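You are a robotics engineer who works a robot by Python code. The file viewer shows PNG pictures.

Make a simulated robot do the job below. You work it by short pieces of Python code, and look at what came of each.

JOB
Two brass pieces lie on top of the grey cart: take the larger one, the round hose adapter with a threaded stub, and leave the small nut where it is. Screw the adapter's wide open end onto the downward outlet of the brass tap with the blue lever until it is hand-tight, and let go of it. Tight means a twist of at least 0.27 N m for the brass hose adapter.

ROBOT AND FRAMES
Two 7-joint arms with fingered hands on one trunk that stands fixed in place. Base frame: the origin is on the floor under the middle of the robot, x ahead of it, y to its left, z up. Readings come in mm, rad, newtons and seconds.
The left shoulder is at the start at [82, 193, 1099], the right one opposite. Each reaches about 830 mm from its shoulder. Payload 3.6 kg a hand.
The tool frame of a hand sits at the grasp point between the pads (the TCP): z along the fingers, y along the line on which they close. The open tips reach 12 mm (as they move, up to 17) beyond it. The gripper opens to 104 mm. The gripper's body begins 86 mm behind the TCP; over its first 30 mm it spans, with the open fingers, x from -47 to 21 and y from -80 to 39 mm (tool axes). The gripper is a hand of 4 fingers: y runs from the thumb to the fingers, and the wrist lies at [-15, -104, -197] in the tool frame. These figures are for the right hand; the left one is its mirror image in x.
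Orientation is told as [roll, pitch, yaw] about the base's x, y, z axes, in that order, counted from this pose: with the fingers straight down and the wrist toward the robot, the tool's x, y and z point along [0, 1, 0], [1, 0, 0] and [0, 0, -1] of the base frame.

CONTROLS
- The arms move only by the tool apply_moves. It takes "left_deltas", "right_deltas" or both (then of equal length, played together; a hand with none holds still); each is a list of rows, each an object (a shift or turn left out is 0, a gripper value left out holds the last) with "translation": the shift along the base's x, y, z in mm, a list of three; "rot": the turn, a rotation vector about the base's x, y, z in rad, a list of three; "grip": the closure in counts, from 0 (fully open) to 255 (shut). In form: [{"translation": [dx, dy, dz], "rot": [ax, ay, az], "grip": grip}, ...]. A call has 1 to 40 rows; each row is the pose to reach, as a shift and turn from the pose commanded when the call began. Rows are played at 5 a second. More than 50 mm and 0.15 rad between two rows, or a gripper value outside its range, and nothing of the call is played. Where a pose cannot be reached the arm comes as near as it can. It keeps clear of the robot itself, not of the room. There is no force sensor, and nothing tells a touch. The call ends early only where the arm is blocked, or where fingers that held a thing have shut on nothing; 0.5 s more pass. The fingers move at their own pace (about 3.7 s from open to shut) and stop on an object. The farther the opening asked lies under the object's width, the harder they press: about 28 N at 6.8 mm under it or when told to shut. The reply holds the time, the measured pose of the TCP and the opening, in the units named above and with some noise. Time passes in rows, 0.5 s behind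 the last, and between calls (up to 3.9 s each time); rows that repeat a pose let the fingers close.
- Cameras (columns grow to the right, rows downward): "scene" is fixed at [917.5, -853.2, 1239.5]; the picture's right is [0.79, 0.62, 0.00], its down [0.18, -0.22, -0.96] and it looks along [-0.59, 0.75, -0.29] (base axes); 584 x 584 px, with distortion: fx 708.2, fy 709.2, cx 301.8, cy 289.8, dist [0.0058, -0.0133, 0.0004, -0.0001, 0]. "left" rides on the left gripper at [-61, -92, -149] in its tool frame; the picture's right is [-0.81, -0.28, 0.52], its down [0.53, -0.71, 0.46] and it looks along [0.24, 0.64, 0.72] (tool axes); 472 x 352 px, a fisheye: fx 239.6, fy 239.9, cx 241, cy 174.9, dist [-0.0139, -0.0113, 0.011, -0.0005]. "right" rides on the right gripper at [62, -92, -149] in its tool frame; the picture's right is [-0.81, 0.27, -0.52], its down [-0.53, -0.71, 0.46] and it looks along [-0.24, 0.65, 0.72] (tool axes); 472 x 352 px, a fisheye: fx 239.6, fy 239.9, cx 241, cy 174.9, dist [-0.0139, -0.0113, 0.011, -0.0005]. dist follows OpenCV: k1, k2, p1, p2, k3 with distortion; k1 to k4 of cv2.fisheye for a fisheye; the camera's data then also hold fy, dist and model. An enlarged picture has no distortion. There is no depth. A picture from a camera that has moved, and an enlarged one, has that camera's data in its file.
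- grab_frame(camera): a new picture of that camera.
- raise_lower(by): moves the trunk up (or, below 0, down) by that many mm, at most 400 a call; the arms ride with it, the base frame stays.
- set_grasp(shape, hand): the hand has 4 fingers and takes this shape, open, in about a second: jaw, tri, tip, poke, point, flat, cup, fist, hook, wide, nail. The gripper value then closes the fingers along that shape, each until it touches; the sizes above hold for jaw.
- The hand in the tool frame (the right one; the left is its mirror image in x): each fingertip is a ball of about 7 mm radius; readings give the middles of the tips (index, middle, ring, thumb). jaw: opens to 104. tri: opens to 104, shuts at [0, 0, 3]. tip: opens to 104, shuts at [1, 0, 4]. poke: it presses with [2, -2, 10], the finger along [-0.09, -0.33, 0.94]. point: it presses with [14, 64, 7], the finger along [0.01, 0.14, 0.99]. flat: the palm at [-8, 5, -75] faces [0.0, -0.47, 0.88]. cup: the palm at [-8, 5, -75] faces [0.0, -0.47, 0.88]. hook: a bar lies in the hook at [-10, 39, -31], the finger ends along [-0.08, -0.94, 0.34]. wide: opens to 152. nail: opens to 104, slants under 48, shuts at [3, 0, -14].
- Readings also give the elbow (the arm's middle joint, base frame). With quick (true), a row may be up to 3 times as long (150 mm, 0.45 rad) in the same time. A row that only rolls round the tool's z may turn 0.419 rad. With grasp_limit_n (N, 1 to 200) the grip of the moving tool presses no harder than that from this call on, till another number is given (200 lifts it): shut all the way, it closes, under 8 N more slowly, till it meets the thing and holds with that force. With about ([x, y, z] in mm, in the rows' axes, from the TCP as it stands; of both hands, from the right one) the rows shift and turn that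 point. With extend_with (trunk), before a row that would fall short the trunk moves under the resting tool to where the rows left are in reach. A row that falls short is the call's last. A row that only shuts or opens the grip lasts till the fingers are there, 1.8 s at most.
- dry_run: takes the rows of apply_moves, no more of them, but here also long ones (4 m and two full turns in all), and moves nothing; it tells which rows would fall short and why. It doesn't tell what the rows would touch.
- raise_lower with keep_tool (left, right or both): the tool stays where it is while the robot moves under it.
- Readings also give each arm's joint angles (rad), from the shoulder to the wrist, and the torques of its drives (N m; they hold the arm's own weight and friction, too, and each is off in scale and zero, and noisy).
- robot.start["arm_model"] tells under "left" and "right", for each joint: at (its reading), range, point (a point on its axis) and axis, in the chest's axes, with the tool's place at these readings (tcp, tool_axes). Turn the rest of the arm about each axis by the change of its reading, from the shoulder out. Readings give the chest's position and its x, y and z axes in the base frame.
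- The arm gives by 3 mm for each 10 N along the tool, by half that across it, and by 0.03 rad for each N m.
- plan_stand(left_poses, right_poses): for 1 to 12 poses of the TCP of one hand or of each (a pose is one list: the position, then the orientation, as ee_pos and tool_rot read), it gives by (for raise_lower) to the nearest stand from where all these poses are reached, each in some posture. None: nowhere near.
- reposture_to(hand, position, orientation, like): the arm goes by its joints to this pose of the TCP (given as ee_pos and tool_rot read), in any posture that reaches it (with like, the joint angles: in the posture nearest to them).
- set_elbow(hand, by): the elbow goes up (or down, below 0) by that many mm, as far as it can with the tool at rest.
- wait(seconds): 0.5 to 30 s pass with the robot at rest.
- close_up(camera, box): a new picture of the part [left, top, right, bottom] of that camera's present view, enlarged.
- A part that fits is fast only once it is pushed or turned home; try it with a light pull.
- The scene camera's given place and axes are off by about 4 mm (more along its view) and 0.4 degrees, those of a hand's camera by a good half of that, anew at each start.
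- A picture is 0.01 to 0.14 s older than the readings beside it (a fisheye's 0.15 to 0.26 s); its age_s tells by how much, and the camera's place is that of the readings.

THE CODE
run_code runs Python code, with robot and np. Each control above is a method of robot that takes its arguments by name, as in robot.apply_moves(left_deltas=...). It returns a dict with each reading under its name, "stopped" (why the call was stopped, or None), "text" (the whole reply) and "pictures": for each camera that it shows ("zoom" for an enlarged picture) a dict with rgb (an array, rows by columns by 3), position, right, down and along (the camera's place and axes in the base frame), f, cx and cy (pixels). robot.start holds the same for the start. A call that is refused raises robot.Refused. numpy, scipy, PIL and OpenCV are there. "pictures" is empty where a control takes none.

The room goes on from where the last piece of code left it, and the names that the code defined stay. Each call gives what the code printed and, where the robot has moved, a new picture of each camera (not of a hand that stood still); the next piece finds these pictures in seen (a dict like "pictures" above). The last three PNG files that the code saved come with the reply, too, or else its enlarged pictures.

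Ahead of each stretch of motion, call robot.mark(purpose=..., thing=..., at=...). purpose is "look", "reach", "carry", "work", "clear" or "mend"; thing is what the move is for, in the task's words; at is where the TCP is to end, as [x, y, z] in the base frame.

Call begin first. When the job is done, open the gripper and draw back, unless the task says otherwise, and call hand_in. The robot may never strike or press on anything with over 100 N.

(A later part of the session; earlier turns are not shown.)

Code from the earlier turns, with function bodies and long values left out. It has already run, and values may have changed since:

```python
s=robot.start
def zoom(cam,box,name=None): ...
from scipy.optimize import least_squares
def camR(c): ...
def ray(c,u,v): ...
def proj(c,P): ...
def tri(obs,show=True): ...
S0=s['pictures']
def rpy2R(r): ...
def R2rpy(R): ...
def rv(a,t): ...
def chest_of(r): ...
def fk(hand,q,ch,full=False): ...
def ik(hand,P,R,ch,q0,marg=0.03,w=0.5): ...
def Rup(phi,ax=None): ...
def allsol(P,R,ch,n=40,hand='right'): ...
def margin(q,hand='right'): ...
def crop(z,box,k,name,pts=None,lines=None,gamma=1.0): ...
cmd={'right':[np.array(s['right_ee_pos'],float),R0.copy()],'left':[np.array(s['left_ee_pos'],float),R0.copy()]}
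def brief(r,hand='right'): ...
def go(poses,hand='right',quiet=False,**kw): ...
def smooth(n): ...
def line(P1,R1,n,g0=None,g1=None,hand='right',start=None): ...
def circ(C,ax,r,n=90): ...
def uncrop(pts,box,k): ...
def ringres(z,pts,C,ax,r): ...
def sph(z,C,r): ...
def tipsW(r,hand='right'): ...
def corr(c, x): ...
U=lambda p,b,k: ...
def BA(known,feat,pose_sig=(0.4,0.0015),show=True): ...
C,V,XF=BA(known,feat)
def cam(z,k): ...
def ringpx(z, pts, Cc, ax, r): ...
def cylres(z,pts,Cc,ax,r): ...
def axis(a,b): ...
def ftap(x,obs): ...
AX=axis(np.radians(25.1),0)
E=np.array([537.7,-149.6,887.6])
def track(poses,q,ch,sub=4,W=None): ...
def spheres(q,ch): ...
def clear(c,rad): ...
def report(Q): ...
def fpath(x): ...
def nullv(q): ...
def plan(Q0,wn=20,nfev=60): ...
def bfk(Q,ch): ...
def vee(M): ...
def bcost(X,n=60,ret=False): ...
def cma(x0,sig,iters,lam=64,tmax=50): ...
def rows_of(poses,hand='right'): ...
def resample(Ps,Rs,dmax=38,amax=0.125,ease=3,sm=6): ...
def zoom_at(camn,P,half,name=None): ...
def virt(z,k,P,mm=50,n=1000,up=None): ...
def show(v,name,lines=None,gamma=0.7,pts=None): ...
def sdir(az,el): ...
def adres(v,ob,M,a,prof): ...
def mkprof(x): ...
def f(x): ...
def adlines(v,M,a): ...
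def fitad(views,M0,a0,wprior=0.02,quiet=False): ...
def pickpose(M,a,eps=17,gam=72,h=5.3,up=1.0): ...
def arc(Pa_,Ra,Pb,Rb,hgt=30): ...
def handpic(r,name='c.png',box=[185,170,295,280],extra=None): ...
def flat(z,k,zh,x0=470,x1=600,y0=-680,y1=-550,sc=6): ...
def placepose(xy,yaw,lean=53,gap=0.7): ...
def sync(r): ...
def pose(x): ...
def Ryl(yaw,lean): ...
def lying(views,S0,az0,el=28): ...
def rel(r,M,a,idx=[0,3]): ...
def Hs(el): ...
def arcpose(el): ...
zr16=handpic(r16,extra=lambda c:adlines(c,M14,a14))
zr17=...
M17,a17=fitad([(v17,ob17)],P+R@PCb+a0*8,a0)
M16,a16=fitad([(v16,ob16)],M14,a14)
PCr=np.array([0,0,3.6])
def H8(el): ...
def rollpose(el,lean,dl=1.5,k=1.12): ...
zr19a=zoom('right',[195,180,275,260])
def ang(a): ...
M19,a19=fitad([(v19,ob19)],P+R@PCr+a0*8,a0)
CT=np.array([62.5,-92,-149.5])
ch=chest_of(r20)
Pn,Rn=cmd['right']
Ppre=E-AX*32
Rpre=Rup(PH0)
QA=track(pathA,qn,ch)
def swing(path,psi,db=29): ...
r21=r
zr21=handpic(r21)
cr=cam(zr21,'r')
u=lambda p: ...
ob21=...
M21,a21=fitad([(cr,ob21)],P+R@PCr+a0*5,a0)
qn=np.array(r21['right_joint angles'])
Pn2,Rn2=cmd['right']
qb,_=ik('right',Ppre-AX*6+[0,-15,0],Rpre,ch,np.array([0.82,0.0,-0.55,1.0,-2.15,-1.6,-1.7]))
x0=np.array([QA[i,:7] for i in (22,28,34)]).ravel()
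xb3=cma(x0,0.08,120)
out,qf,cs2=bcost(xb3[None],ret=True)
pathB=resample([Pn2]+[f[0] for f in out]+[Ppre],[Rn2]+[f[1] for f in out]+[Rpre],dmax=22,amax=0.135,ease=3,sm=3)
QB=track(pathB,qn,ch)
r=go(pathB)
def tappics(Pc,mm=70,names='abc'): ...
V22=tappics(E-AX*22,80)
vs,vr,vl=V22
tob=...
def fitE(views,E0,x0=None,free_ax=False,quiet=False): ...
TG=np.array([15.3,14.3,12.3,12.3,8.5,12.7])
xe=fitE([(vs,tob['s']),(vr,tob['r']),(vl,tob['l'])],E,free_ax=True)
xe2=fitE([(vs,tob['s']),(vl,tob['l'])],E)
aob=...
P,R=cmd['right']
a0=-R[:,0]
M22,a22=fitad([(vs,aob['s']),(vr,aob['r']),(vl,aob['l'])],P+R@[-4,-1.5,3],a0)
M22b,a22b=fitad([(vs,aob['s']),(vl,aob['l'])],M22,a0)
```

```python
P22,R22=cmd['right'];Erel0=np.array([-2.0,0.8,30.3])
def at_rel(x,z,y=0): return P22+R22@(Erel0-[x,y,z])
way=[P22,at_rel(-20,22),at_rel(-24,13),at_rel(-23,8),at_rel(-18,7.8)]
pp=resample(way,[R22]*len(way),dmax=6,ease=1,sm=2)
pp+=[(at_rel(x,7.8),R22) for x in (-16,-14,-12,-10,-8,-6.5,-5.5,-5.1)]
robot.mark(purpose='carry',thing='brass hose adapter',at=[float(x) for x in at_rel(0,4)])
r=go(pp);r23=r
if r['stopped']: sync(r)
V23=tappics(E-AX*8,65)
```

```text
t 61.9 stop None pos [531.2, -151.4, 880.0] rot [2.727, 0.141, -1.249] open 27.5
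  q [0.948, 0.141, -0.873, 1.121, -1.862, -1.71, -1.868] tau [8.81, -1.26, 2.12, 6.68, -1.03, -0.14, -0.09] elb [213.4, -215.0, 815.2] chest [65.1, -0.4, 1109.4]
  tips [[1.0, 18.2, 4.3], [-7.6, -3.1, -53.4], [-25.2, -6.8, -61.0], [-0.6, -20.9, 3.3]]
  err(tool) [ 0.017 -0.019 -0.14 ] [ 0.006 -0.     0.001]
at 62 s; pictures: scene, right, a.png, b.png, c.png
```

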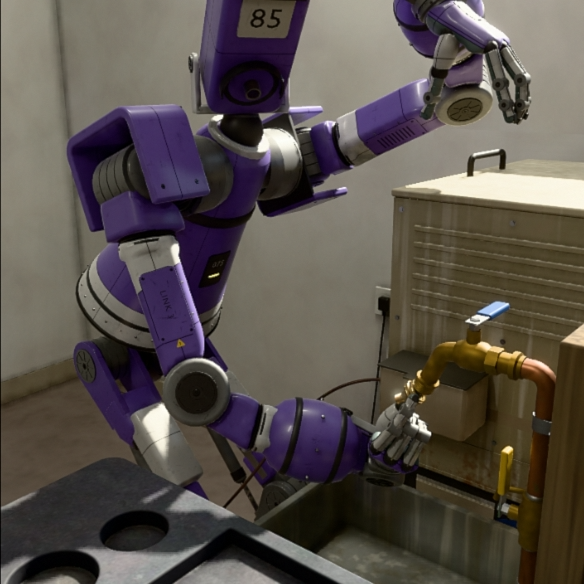

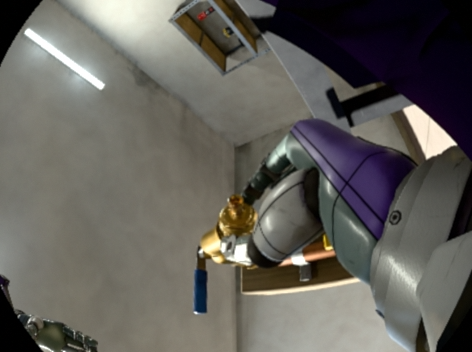

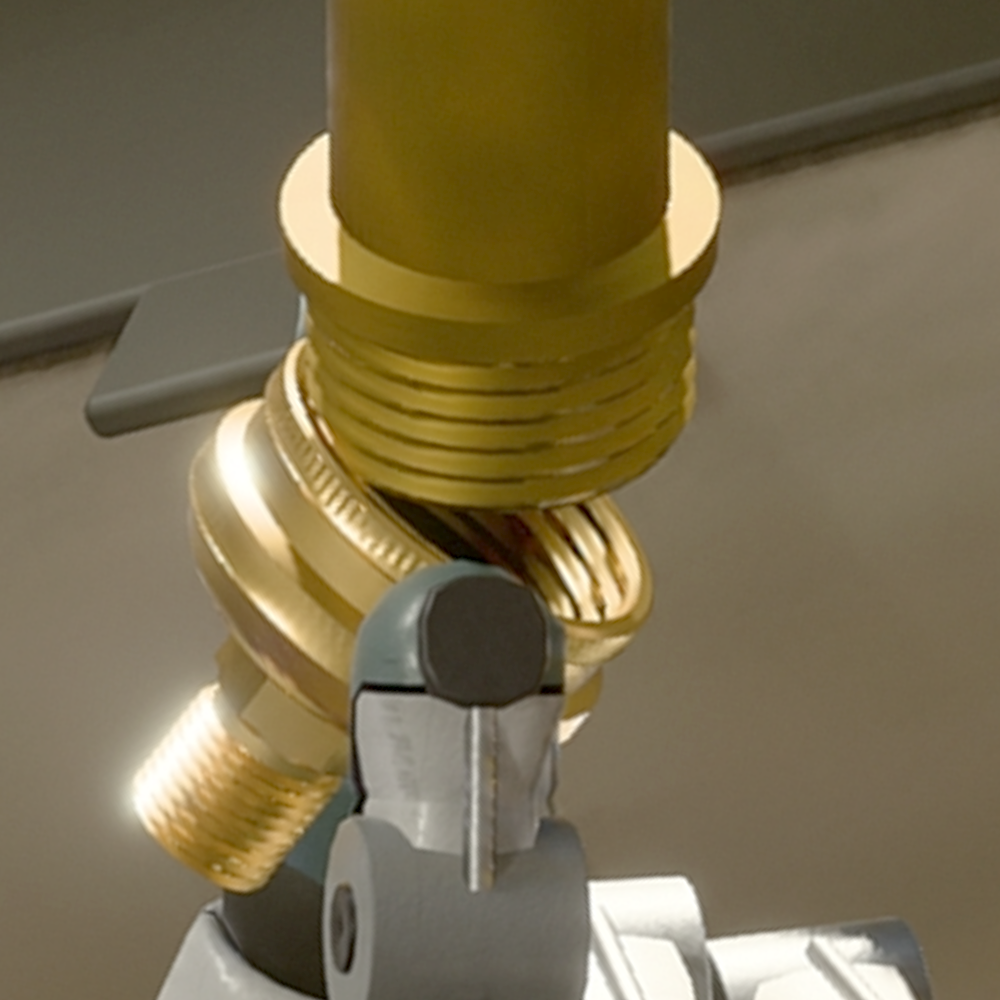

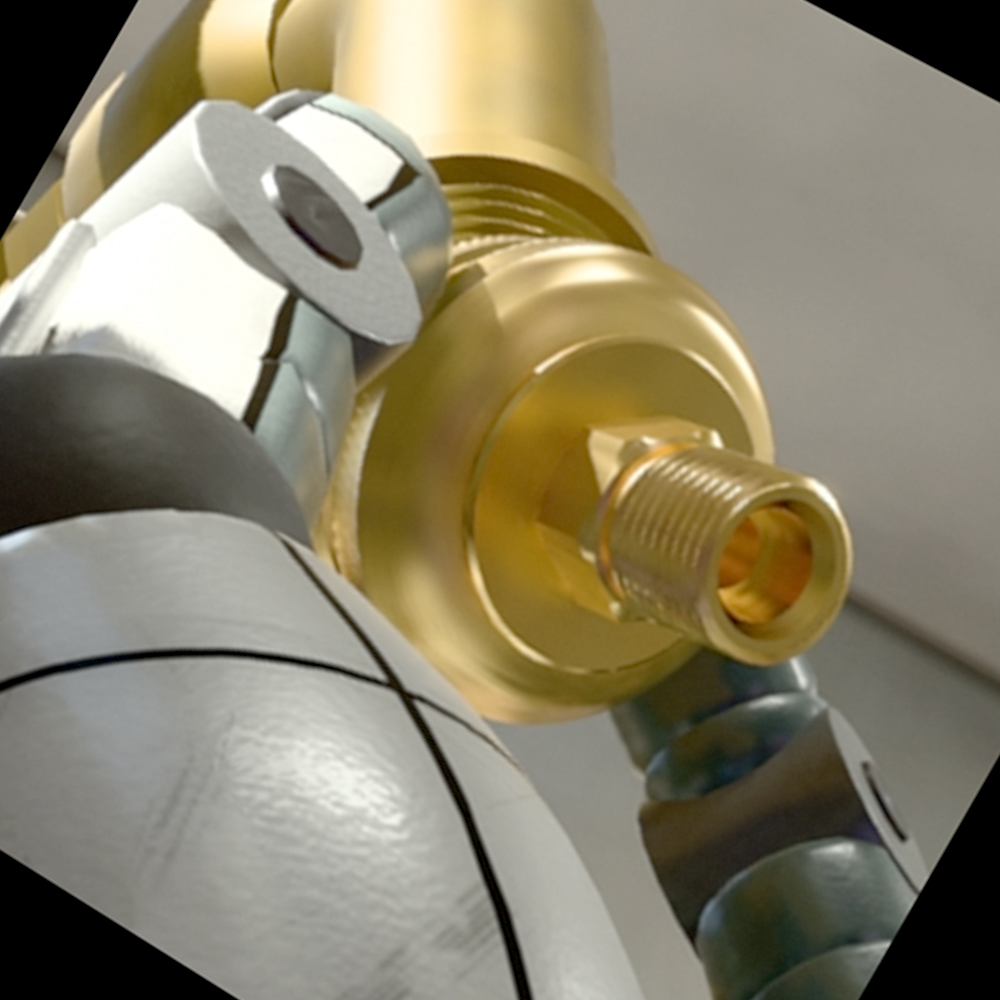

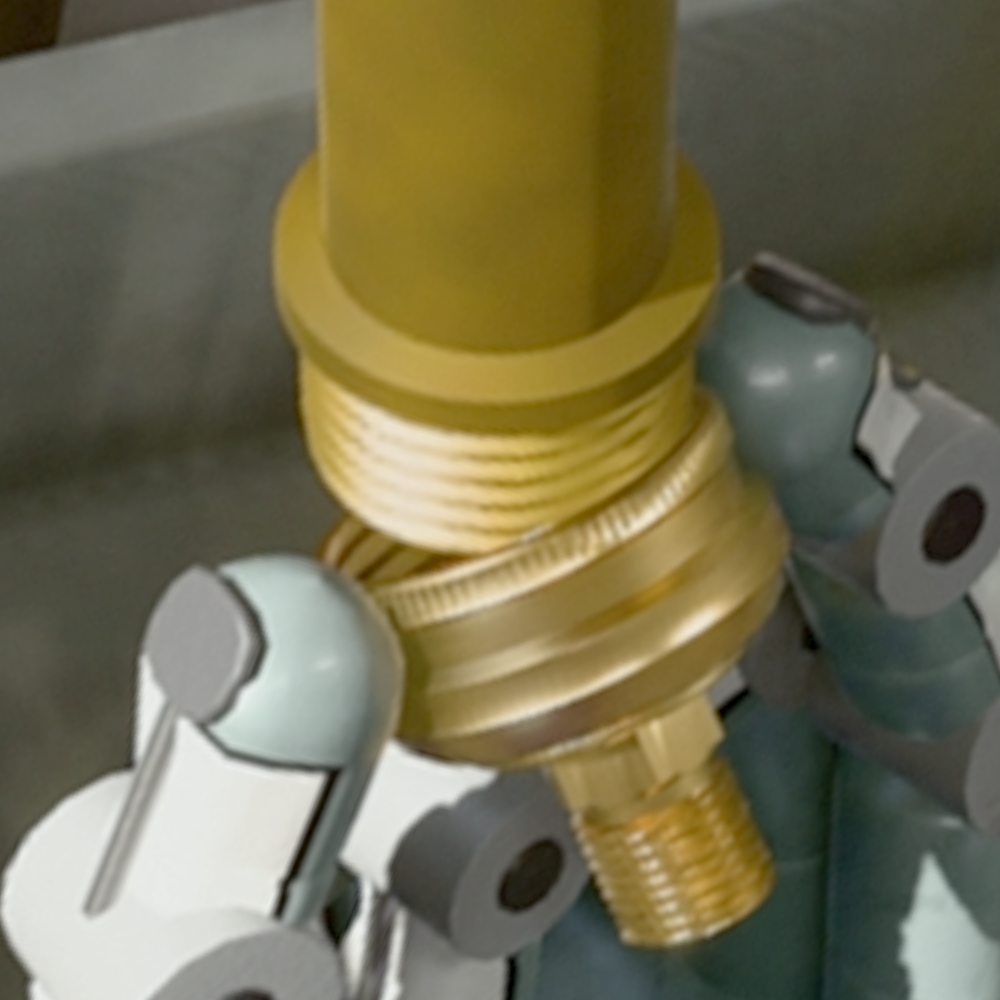

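```python
vs,vr,vl=V23
aob={'s':{'top':[(135,808),(165,850),(205,880),(240,891)],'mouth':[(303,340),(284,365),(300,430),(350,492),(420,553),(590,637),(635,628),(654,595),(640,545),(612,498)],'b2':[(190,495),(205,550),(250,610),(330,668)]},
 'r':{'top':[(795,476),(835,495),(853,550),(840,605),(805,650),(760,664),(718,640),(702,585),(720,520),(755,487)],'disc':[(620,340),(540,370),(485,440),(468,530),(490,615),(560,668),(640,665),(690,355),(740,410)],'b2':[(580,240),(660,262),(730,320),(770,420),(420,330),(375,420),(357,520),(530,724),(600,712)]},
 'l':{'top':[(625,940),(670,947),(730,925),(772,885)],'mouth':[(320,550),(350,515),(370,590),(440,585),(540,555),(630,508),(700,450),(720,410)],'b2':[(430,735),(530,720),(630,675),(720,615),(780,555)]}}
tob={'s':{'col':[(325,132),(290,168),(278,210),(298,258),(340,293),(667,290),(705,255),(721,208),(706,165),(672,130)],'end':[(370,482),(440,505),(510,510),(590,496),(660,455)],'thr':[(694,380)]},
 'l':{'col':[(315,155),(280,210),(273,265),(300,330),(380,383),(490,404),(600,385),(685,330),(720,255),(710,200),(680,152)],'end':[(320,470),(380,525),(470,553)],'thr':[(300,380),(693,370)]}}
xe=fitE([(vs,tob['s']),(vl,tob['l'])],E);E2=xe[:3]
P,R=cmd['right'];a0=R@[-0.6,0,0.8]
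for keys in ('sl','r','srl'):
    M,a=fitad([(dict(s=vs,r=vr,l=vl)[k],aob[k]) for k in keys],P+R@[-1,-1,5],a0)
    print(keys,'a',R.T@a,'pivot in tool',R.T@(M-a*4.4-P),'E rel pivot',R.T@(E2-M+a*4.4))
M23,a23=M,a
def taplines(v,Ee): return [proj(v,circ(Ee+AX*h,AX,rr)) for h,rr in ((0,12.4),(15.2,14.2))]
for v,n in zip(V23,'abc'): show(v,n+'.png',adlines(v,M,a)+taplines(v,E2))
```

```text
E [ 537.815 -149.709  887.076] [25.101 -0.001] [15.528 14.104 12.3   12.156  8.5   12.46 ] 0.25697845358550914
M [ 534.401 -150.818  882.92 ] a [0.835 0.213 0.507] rms 0.491 sd [0.144 0.223 0.247 0.012 0.01 ]
sl a [-0.581 -0.015  0.814] pivot in tool [0.816 0.068 0.283] E rel pivot [-4.185 -0.654  8.791]
M [ 533.909 -147.227  882.501] a [0.842 0.253 0.476] rms 0.132 sd [0.308 0.18  0.229 0.004 0.004]
r a [-0.613 -0.046  0.788] pivot in tool [-0.02  -3.261 -0.195] E rel pivot [-3.349  2.675  9.27 ]
M [ 533.894 -149.42   882.734] a [0.852 0.181 0.492] rms 0.704 sd [0.163 0.261 0.263 0.01  0.011]
srl a [-0.591  0.022  0.807] pivot in tool [ 0.737 -1.54  -0.07 ] E rel pivot [-4.106  0.954  9.144]
at 62 s; pictures: a.png, b.png, c.png
```

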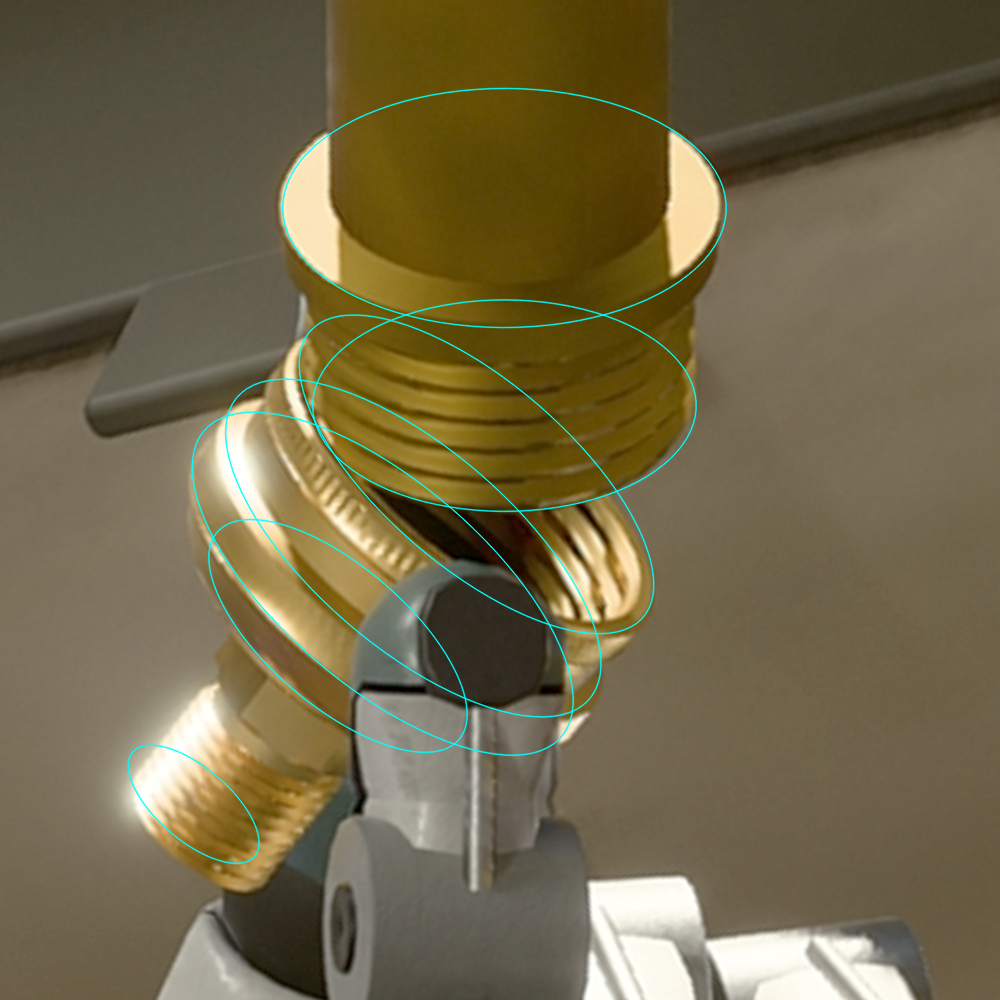

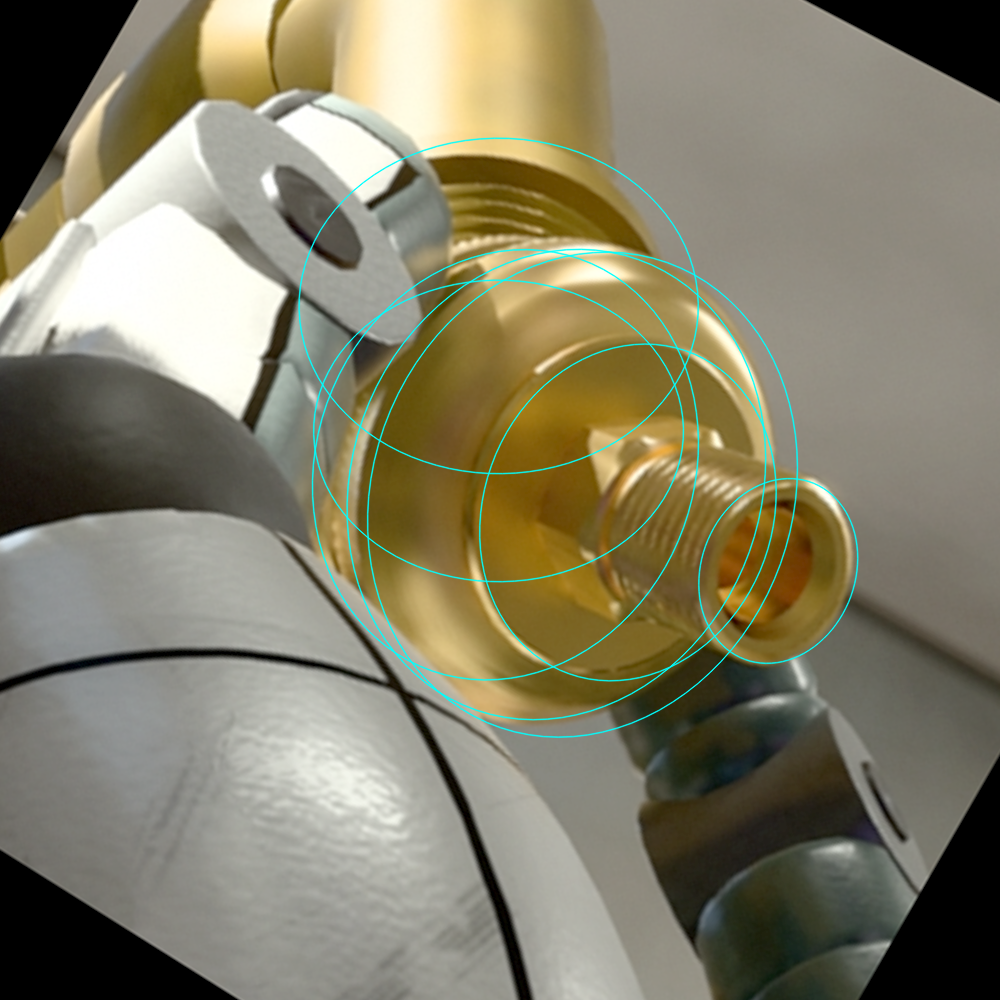

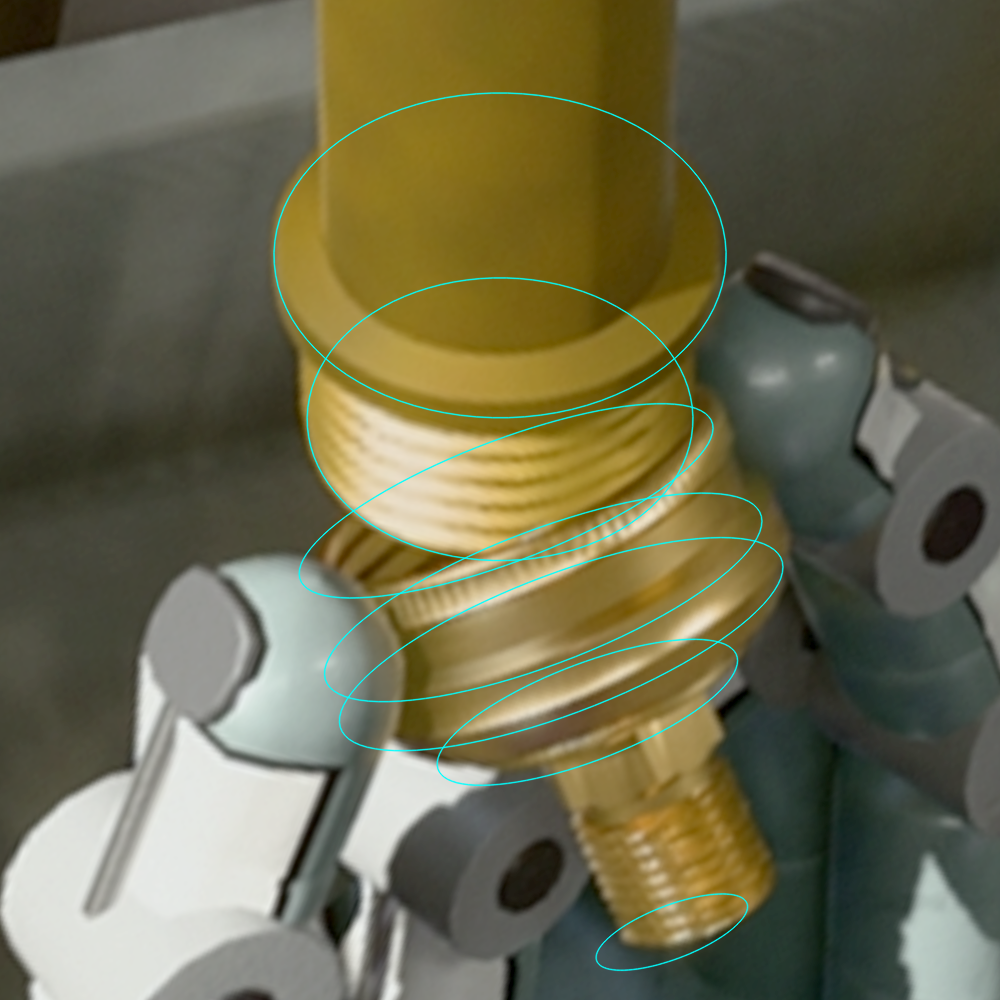

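```python
# hand camera (corrected) in the tool frame, from the start readings
c0=cam(S0['right'],'r');Rs0=rpy2R(s['right_tool_rot']);CP=Rs0.T@(c0['position']-s['right_ee_pos']);CR=Rs0.T@camR(c0)
def toolcam(z):
    d=dict(z);d['position']=CP;d['right'],d['down'],d['along']=CR.T;return d
def tool_from_cam(z):
    c=corr(z,C['r']);Rw=camR(c)@CR.T;return c['position']-Rw@CP,Rw
zr23=zoom('right',[200,180,280,260])
Mr,ar=fitad([(vr,aob['r'])],M23,a23)
for nm,M,a,z in [('16',M16,a16,zr16),('17',M17,a17,zr17),('19',M19,a19,zr19a),('21',M21,a21,zr21),('23',Mr,ar,zr23)]:
    Pt,Rt=tool_from_cam(z);print(nm,Rt.T@a,Rt.T@(M-a*4.4-Pt))
print(R.T@(Pt-P))
tc=toolcam(zr23);crop(zr23,[0,0,472,472],2,'a.png',lines=[sph(tc,np.array(t),7) for t in r23['right_fingertips']]);
crop(vs,[150,300,750,900],2,'b.png',gamma=0.7,lines=[sph(vs,t,7) for t in tipsW(r23)[[0,3]]]);
show(vl,'c.png',[sph(vl,t,7) for t in tipsW(r23)[[0,3]]])
```

```text
M [ 533.906 -147.225  882.498] a [0.842 0.253 0.476] rms 0.131 sd [0.307 0.18  0.229 0.003 0.004]
16 [-0.975 -0.019  0.222] [-2.164 -1.275  3.454]
17 [-0.203  0.054 -0.978] [ 0.277 -2.206  0.298]
19 [-0.169  0.038 -0.985] [ 0.975 -1.149  1.987]
21 [-0.646  0.008 -0.764] [ 1.117 -0.545  3.156]
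23 [-0.613 -0.039  0.789] [ 0.592 -1.15   0.562]
[-0.611 -2.109 -0.75 ]
at 62 s; pictures: a.png, b.png, c.png
```

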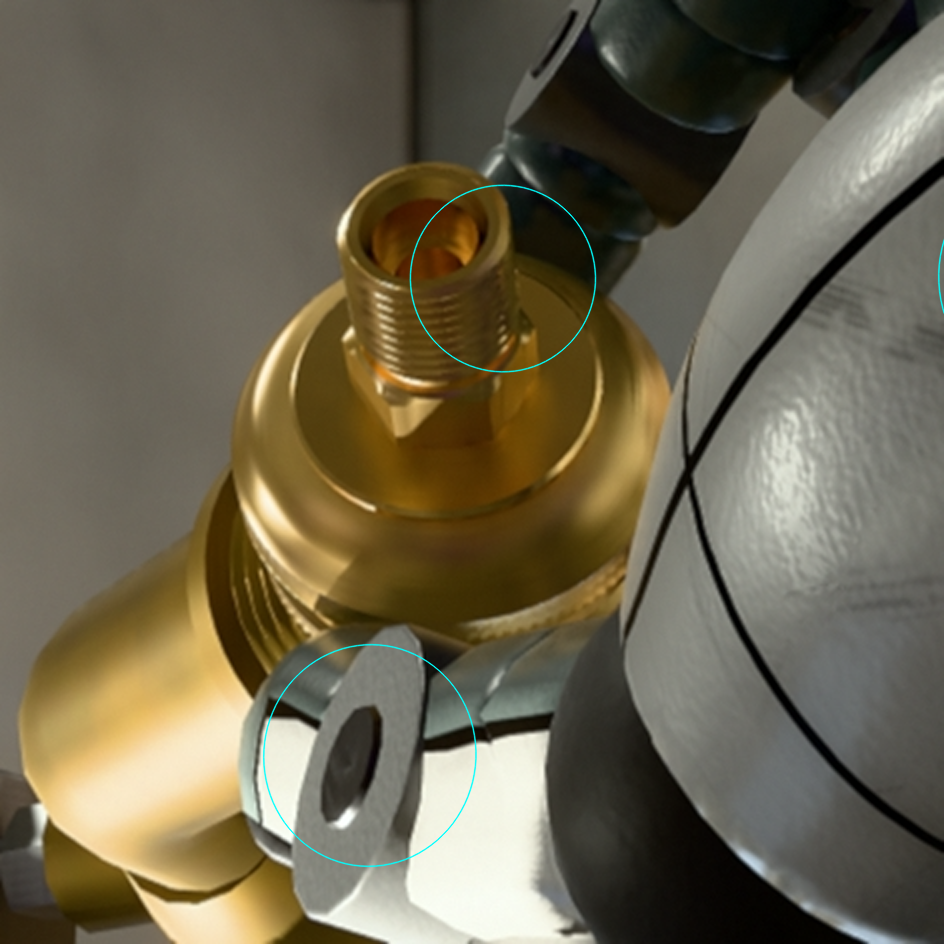

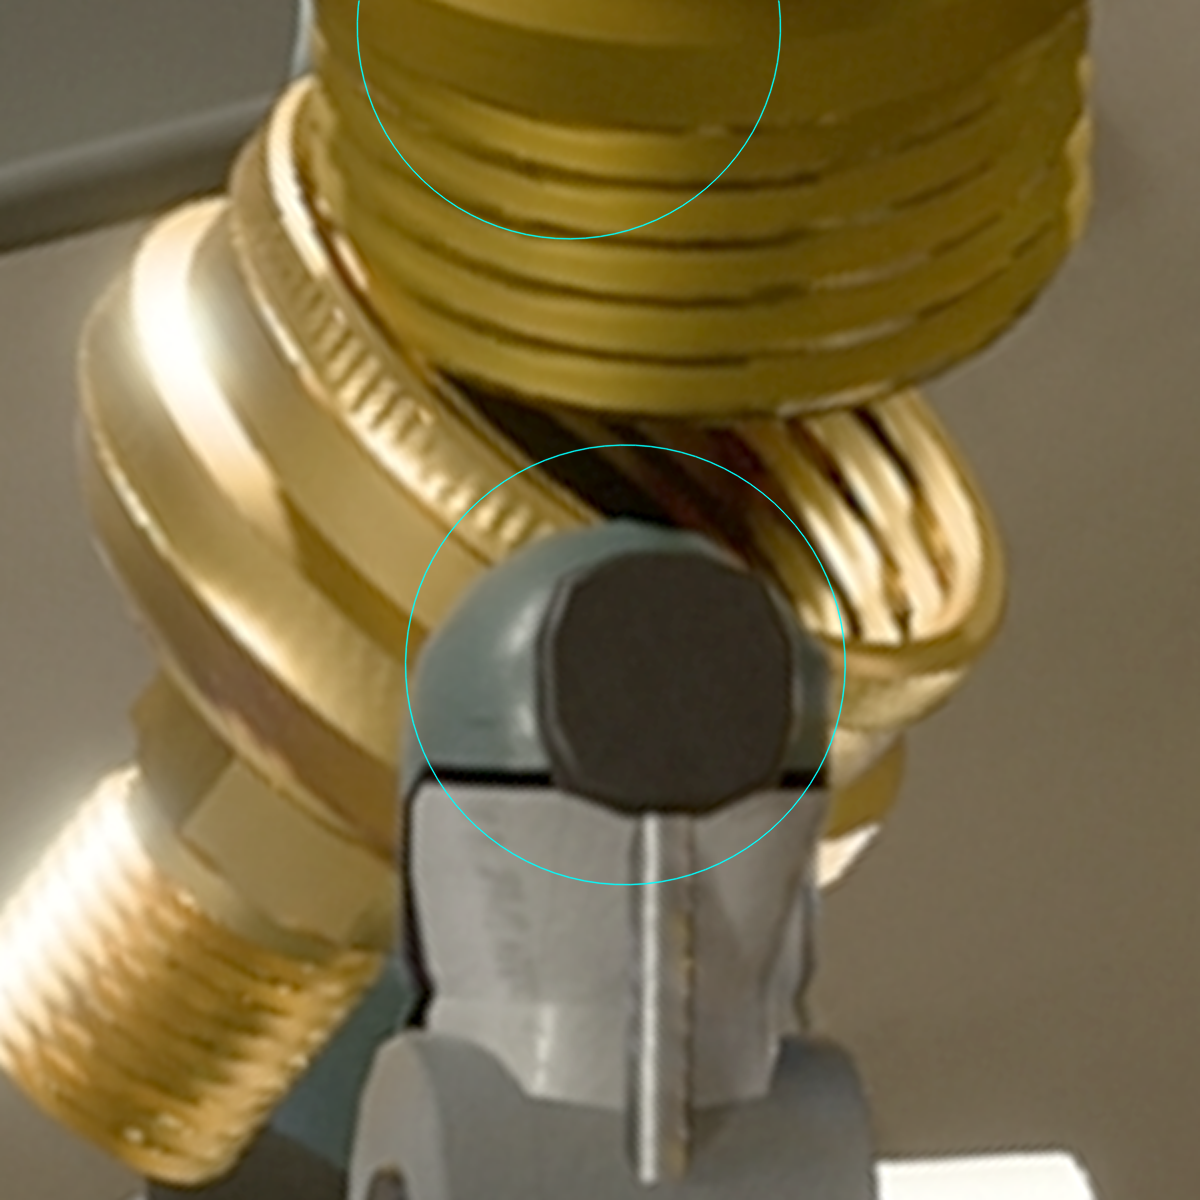

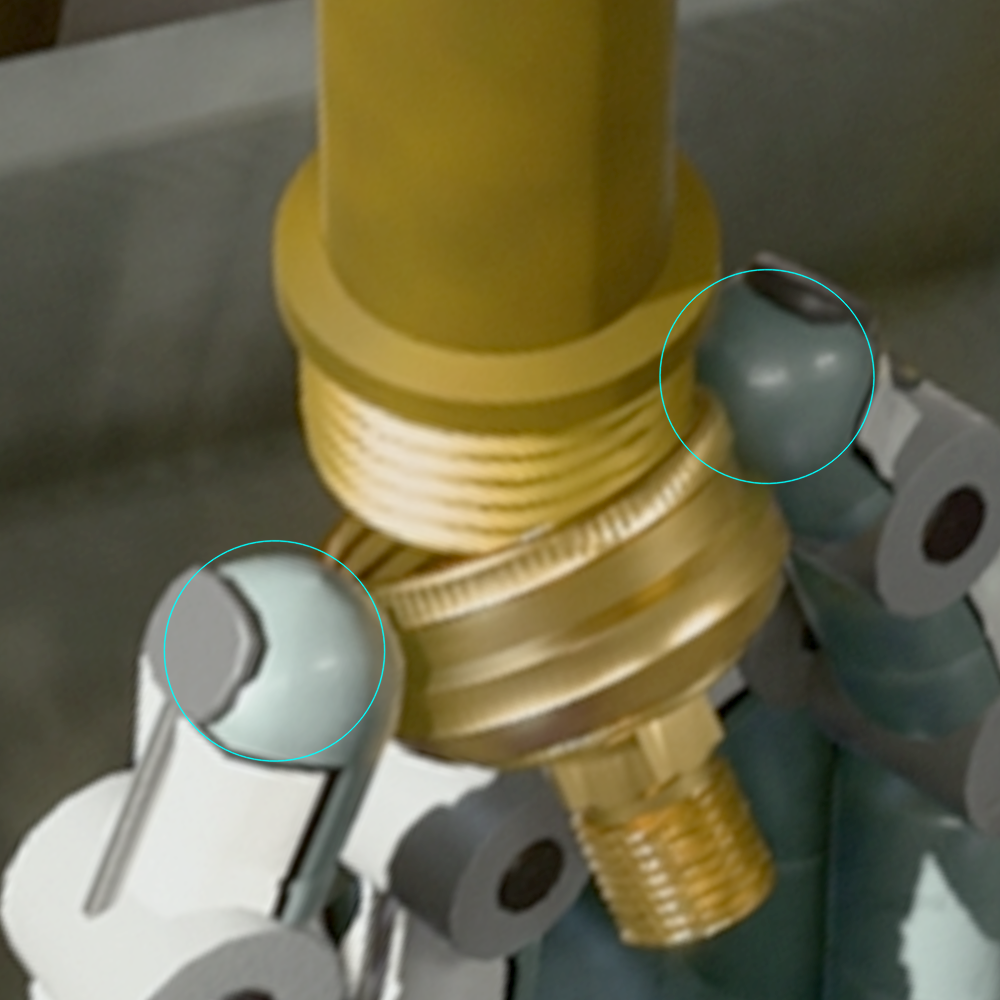

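```python
P23,R23=cmd['right']
pp=[(P23+R23@np.array(d),R23) for d in [(-0.8,-0.2,0.5),(-1.8,-0.4,1.3),(-2.7,-0.5,2.4),(-3.3,-0.5,3.5),(-3.6,-0.5,4.4),(-3.6,-0.5,4.9),(-3.6,-0.5,5.0)]]
r=go(pp);r24=r
if r['stopped']: sync(r)
V24=tappics(E-AX*8,65)
```

```text
t 63.4 stop None pos [535.5, -150.4, 882.8] rot [2.727, 0.141, -1.249] open 27.1
  q [0.962, 0.136, -0.869, 1.11, -1.861, -1.703, -1.869] tau [8.97, -2.37, 1.87, 5.8, -0.97, 0.03, -0.07] elb [219.6, -209.6, 816.8] chest [65.0, -0.5, 1109.4]
  tips [[1.0, 18.2, 4.3], [-7.6, -3.1, -53.4], [-25.2, -6.8, -61.0], [-0.6, -20.9, 3.3]]
  err(tool) [ 0.732  0.467 -0.78 ] [ 0.006 -0.     0.001]
at 63 s; pictures: scene, right, a.png, b.png, c.png
```

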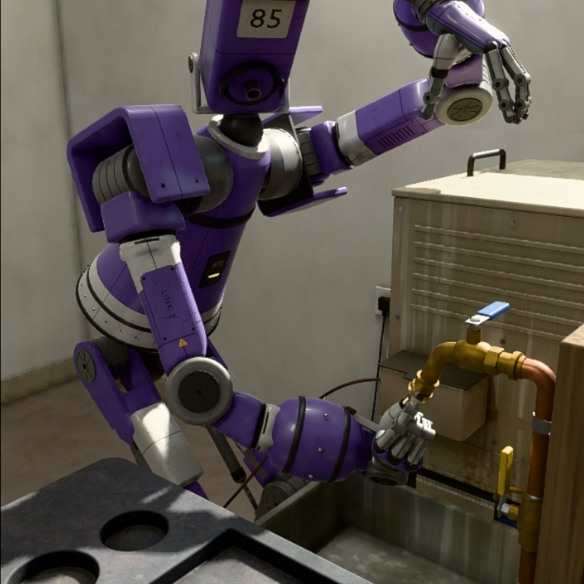

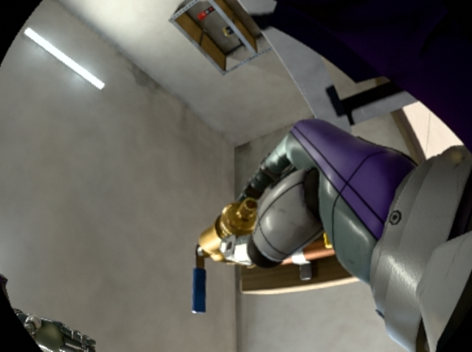

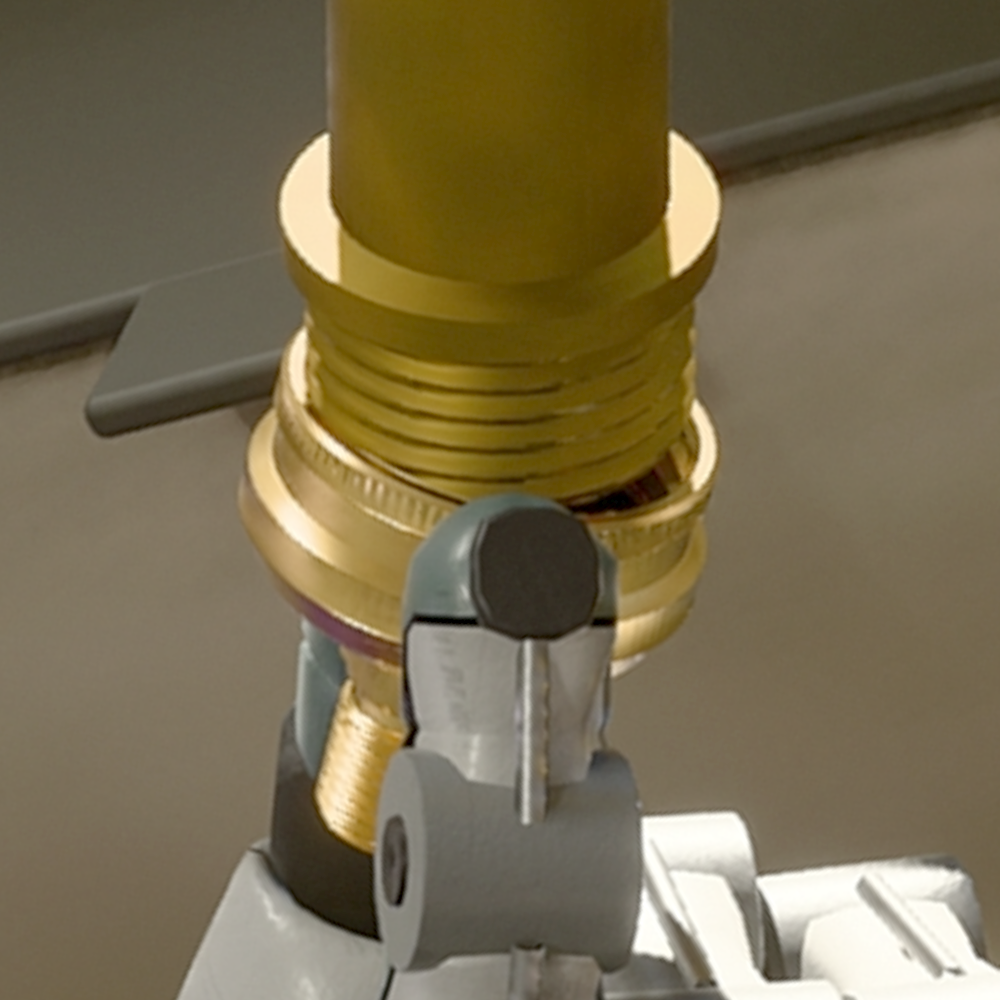

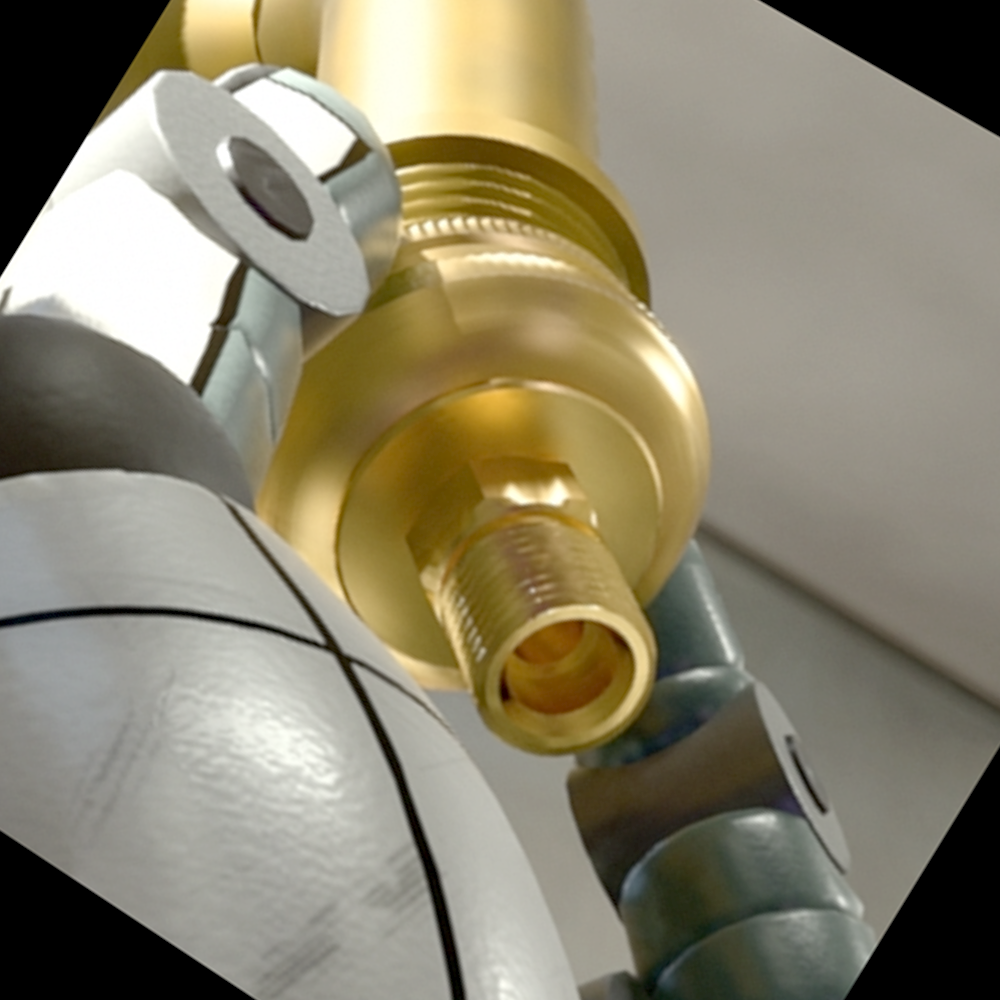

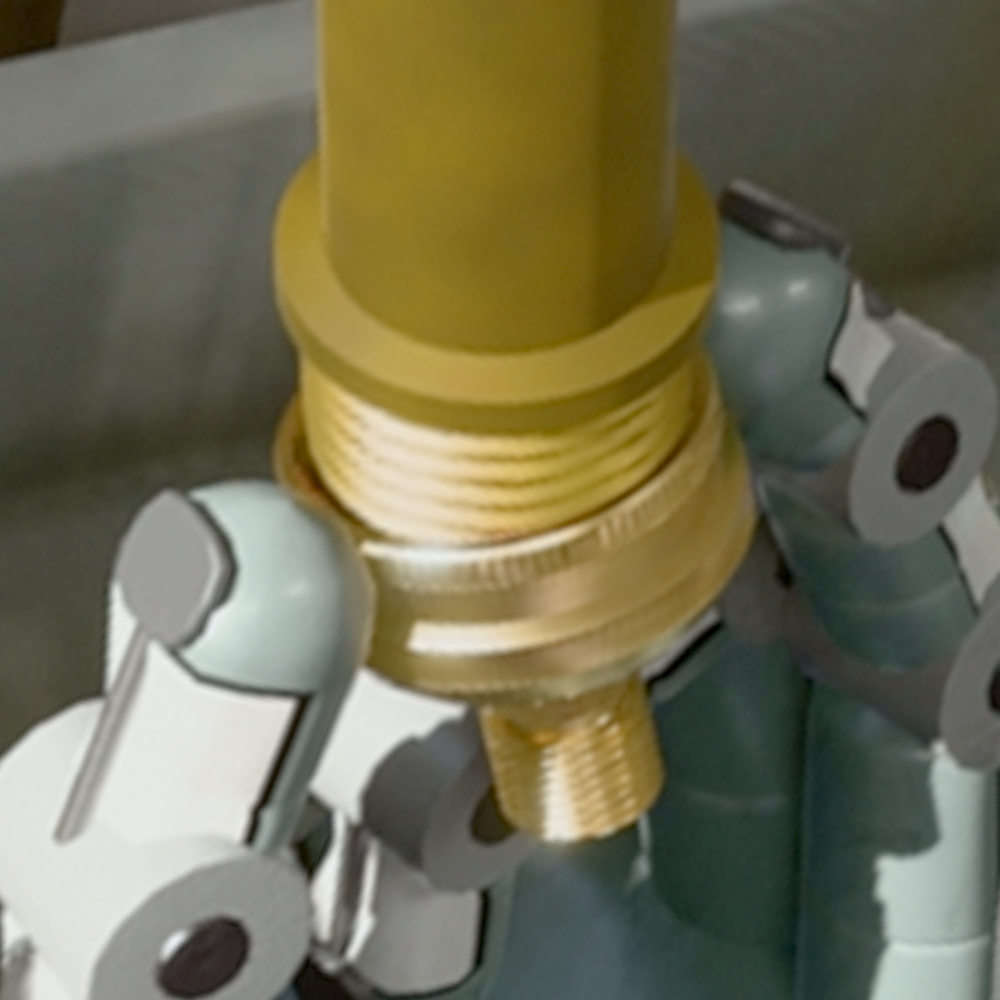

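```python
def meas(V,aob,M0=None):
    P,R=cmd['right'];D=dict(zip('srl',V));o={}
    for keys in ('sl','r'):
        if all(k in aob for k in keys):
            M,a=fitad([(D[k],aob[k]) for k in keys],E2 if M0 is None else M0,AX);o[keys]=(M,a)
            if keys=='sl': print('  sl a',R.T@a,'M-E',R.T@(M-E2),'pivot-E',R.T@(M-a*3.4-E2),'pivot-cmd',R.T@(M-a*3.4-P))
            else:
                Pt,Rt=tool_from_cam(robot.grab_frame(camera='right')['pictures']['right']);print('  r a',Rt.T@a,'pivot in hand',Rt.T@(M-a*3.4-Pt),'hand-cmd',R.T@(Pt-P))
    return o
o=meas(V24,{'s':{'mouth':[(303,328),(288,360),(300,410),(350,460),(440,502),(610,530),(680,508),(712,472),(718,440),(700,402)],'b2':[(240,505),(275,565),(340,615),(400,637),(650,645),(690,608)],'top':[(317,810),(340,835),(372,852)]},
 'r':{'top':[(575,602),(630,615),(654,660),(640,715),(600,748),(550,755),(500,738),(478,690),(490,645),(530,612)],'disc':[(500,383),(420,408),(360,470),(338,550),(360,620),(410,655),(580,395),(640,440),(662,510),(645,575)],'b2':[(480,282),(580,295),(660,345),(705,430),(705,510)]},
 'l':{'mouth':[(295,400),(273,445),(285,490),(400,548),(490,548),(590,520),(670,465),(712,400)],'b2':[(400,672),(500,680),(600,652),(690,595),(745,530)],'top':[(510,822),(560,843),(620,830),(660,785)]}})
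```

```text
M [ 538.294 -149.63   887.26 ] a [0.624 0.107 0.774] rms 0.41 sd [0.105 0.148 0.167 0.011 0.009]
  sl a [-0.259 -0.019  0.966] M-E [-0.361  0.047  0.37 ] pivot-E [ 0.52   0.113 -2.913] pivot-cmd [0.751 0.027 1.161]
M [ 539.172 -146.139  887.132] a [0.616 0.125 0.778] rms 0.207 sd [0.571 0.329 0.464 0.009 0.008]
  r a [-0.257 -0.031  0.966] pivot in hand [-0.284 -0.109  2.245] hand-cmd [-0.966 -2.766 -0.827]
at 63 s; pictures: none, as the robot has not moved
```

```python
P24,R24=cmd['right']
r=go([(P24+R24@np.array(d),R24) for d in [(-0.5,0,0.3),(-0.9,0,0.7),(-1.0,0,0.9)]]);r25=r
if r['stopped']: sync(r)
V25=tappics(E-AX*8,65)
```

```text
t 64.2 stop None pos [536.4, -149.2, 884.2] rot [2.727, 0.142, -1.249] open 27.1
  q [0.962, 0.134, -0.867, 1.112, -1.859, -1.702, -1.871] tau [9.37, -2.84, 1.86, 6.19, -1.15, 0.02, -0.09] elb [219.6, -209.6, 816.8] chest [65.1, -0.5, 1109.4]
  tips [[1.0, 18.2, 4.3], [-7.6, -3.1, -53.4], [-25.2, -6.8, -61.0], [-0.6, -20.9, 2.0]]
  err(tool) [ 1.114 -0.585 -0.03 ] [ 0.005 -0.     0.002]
at 64 s; pictures: scene, a.png, b.png, c.png
```

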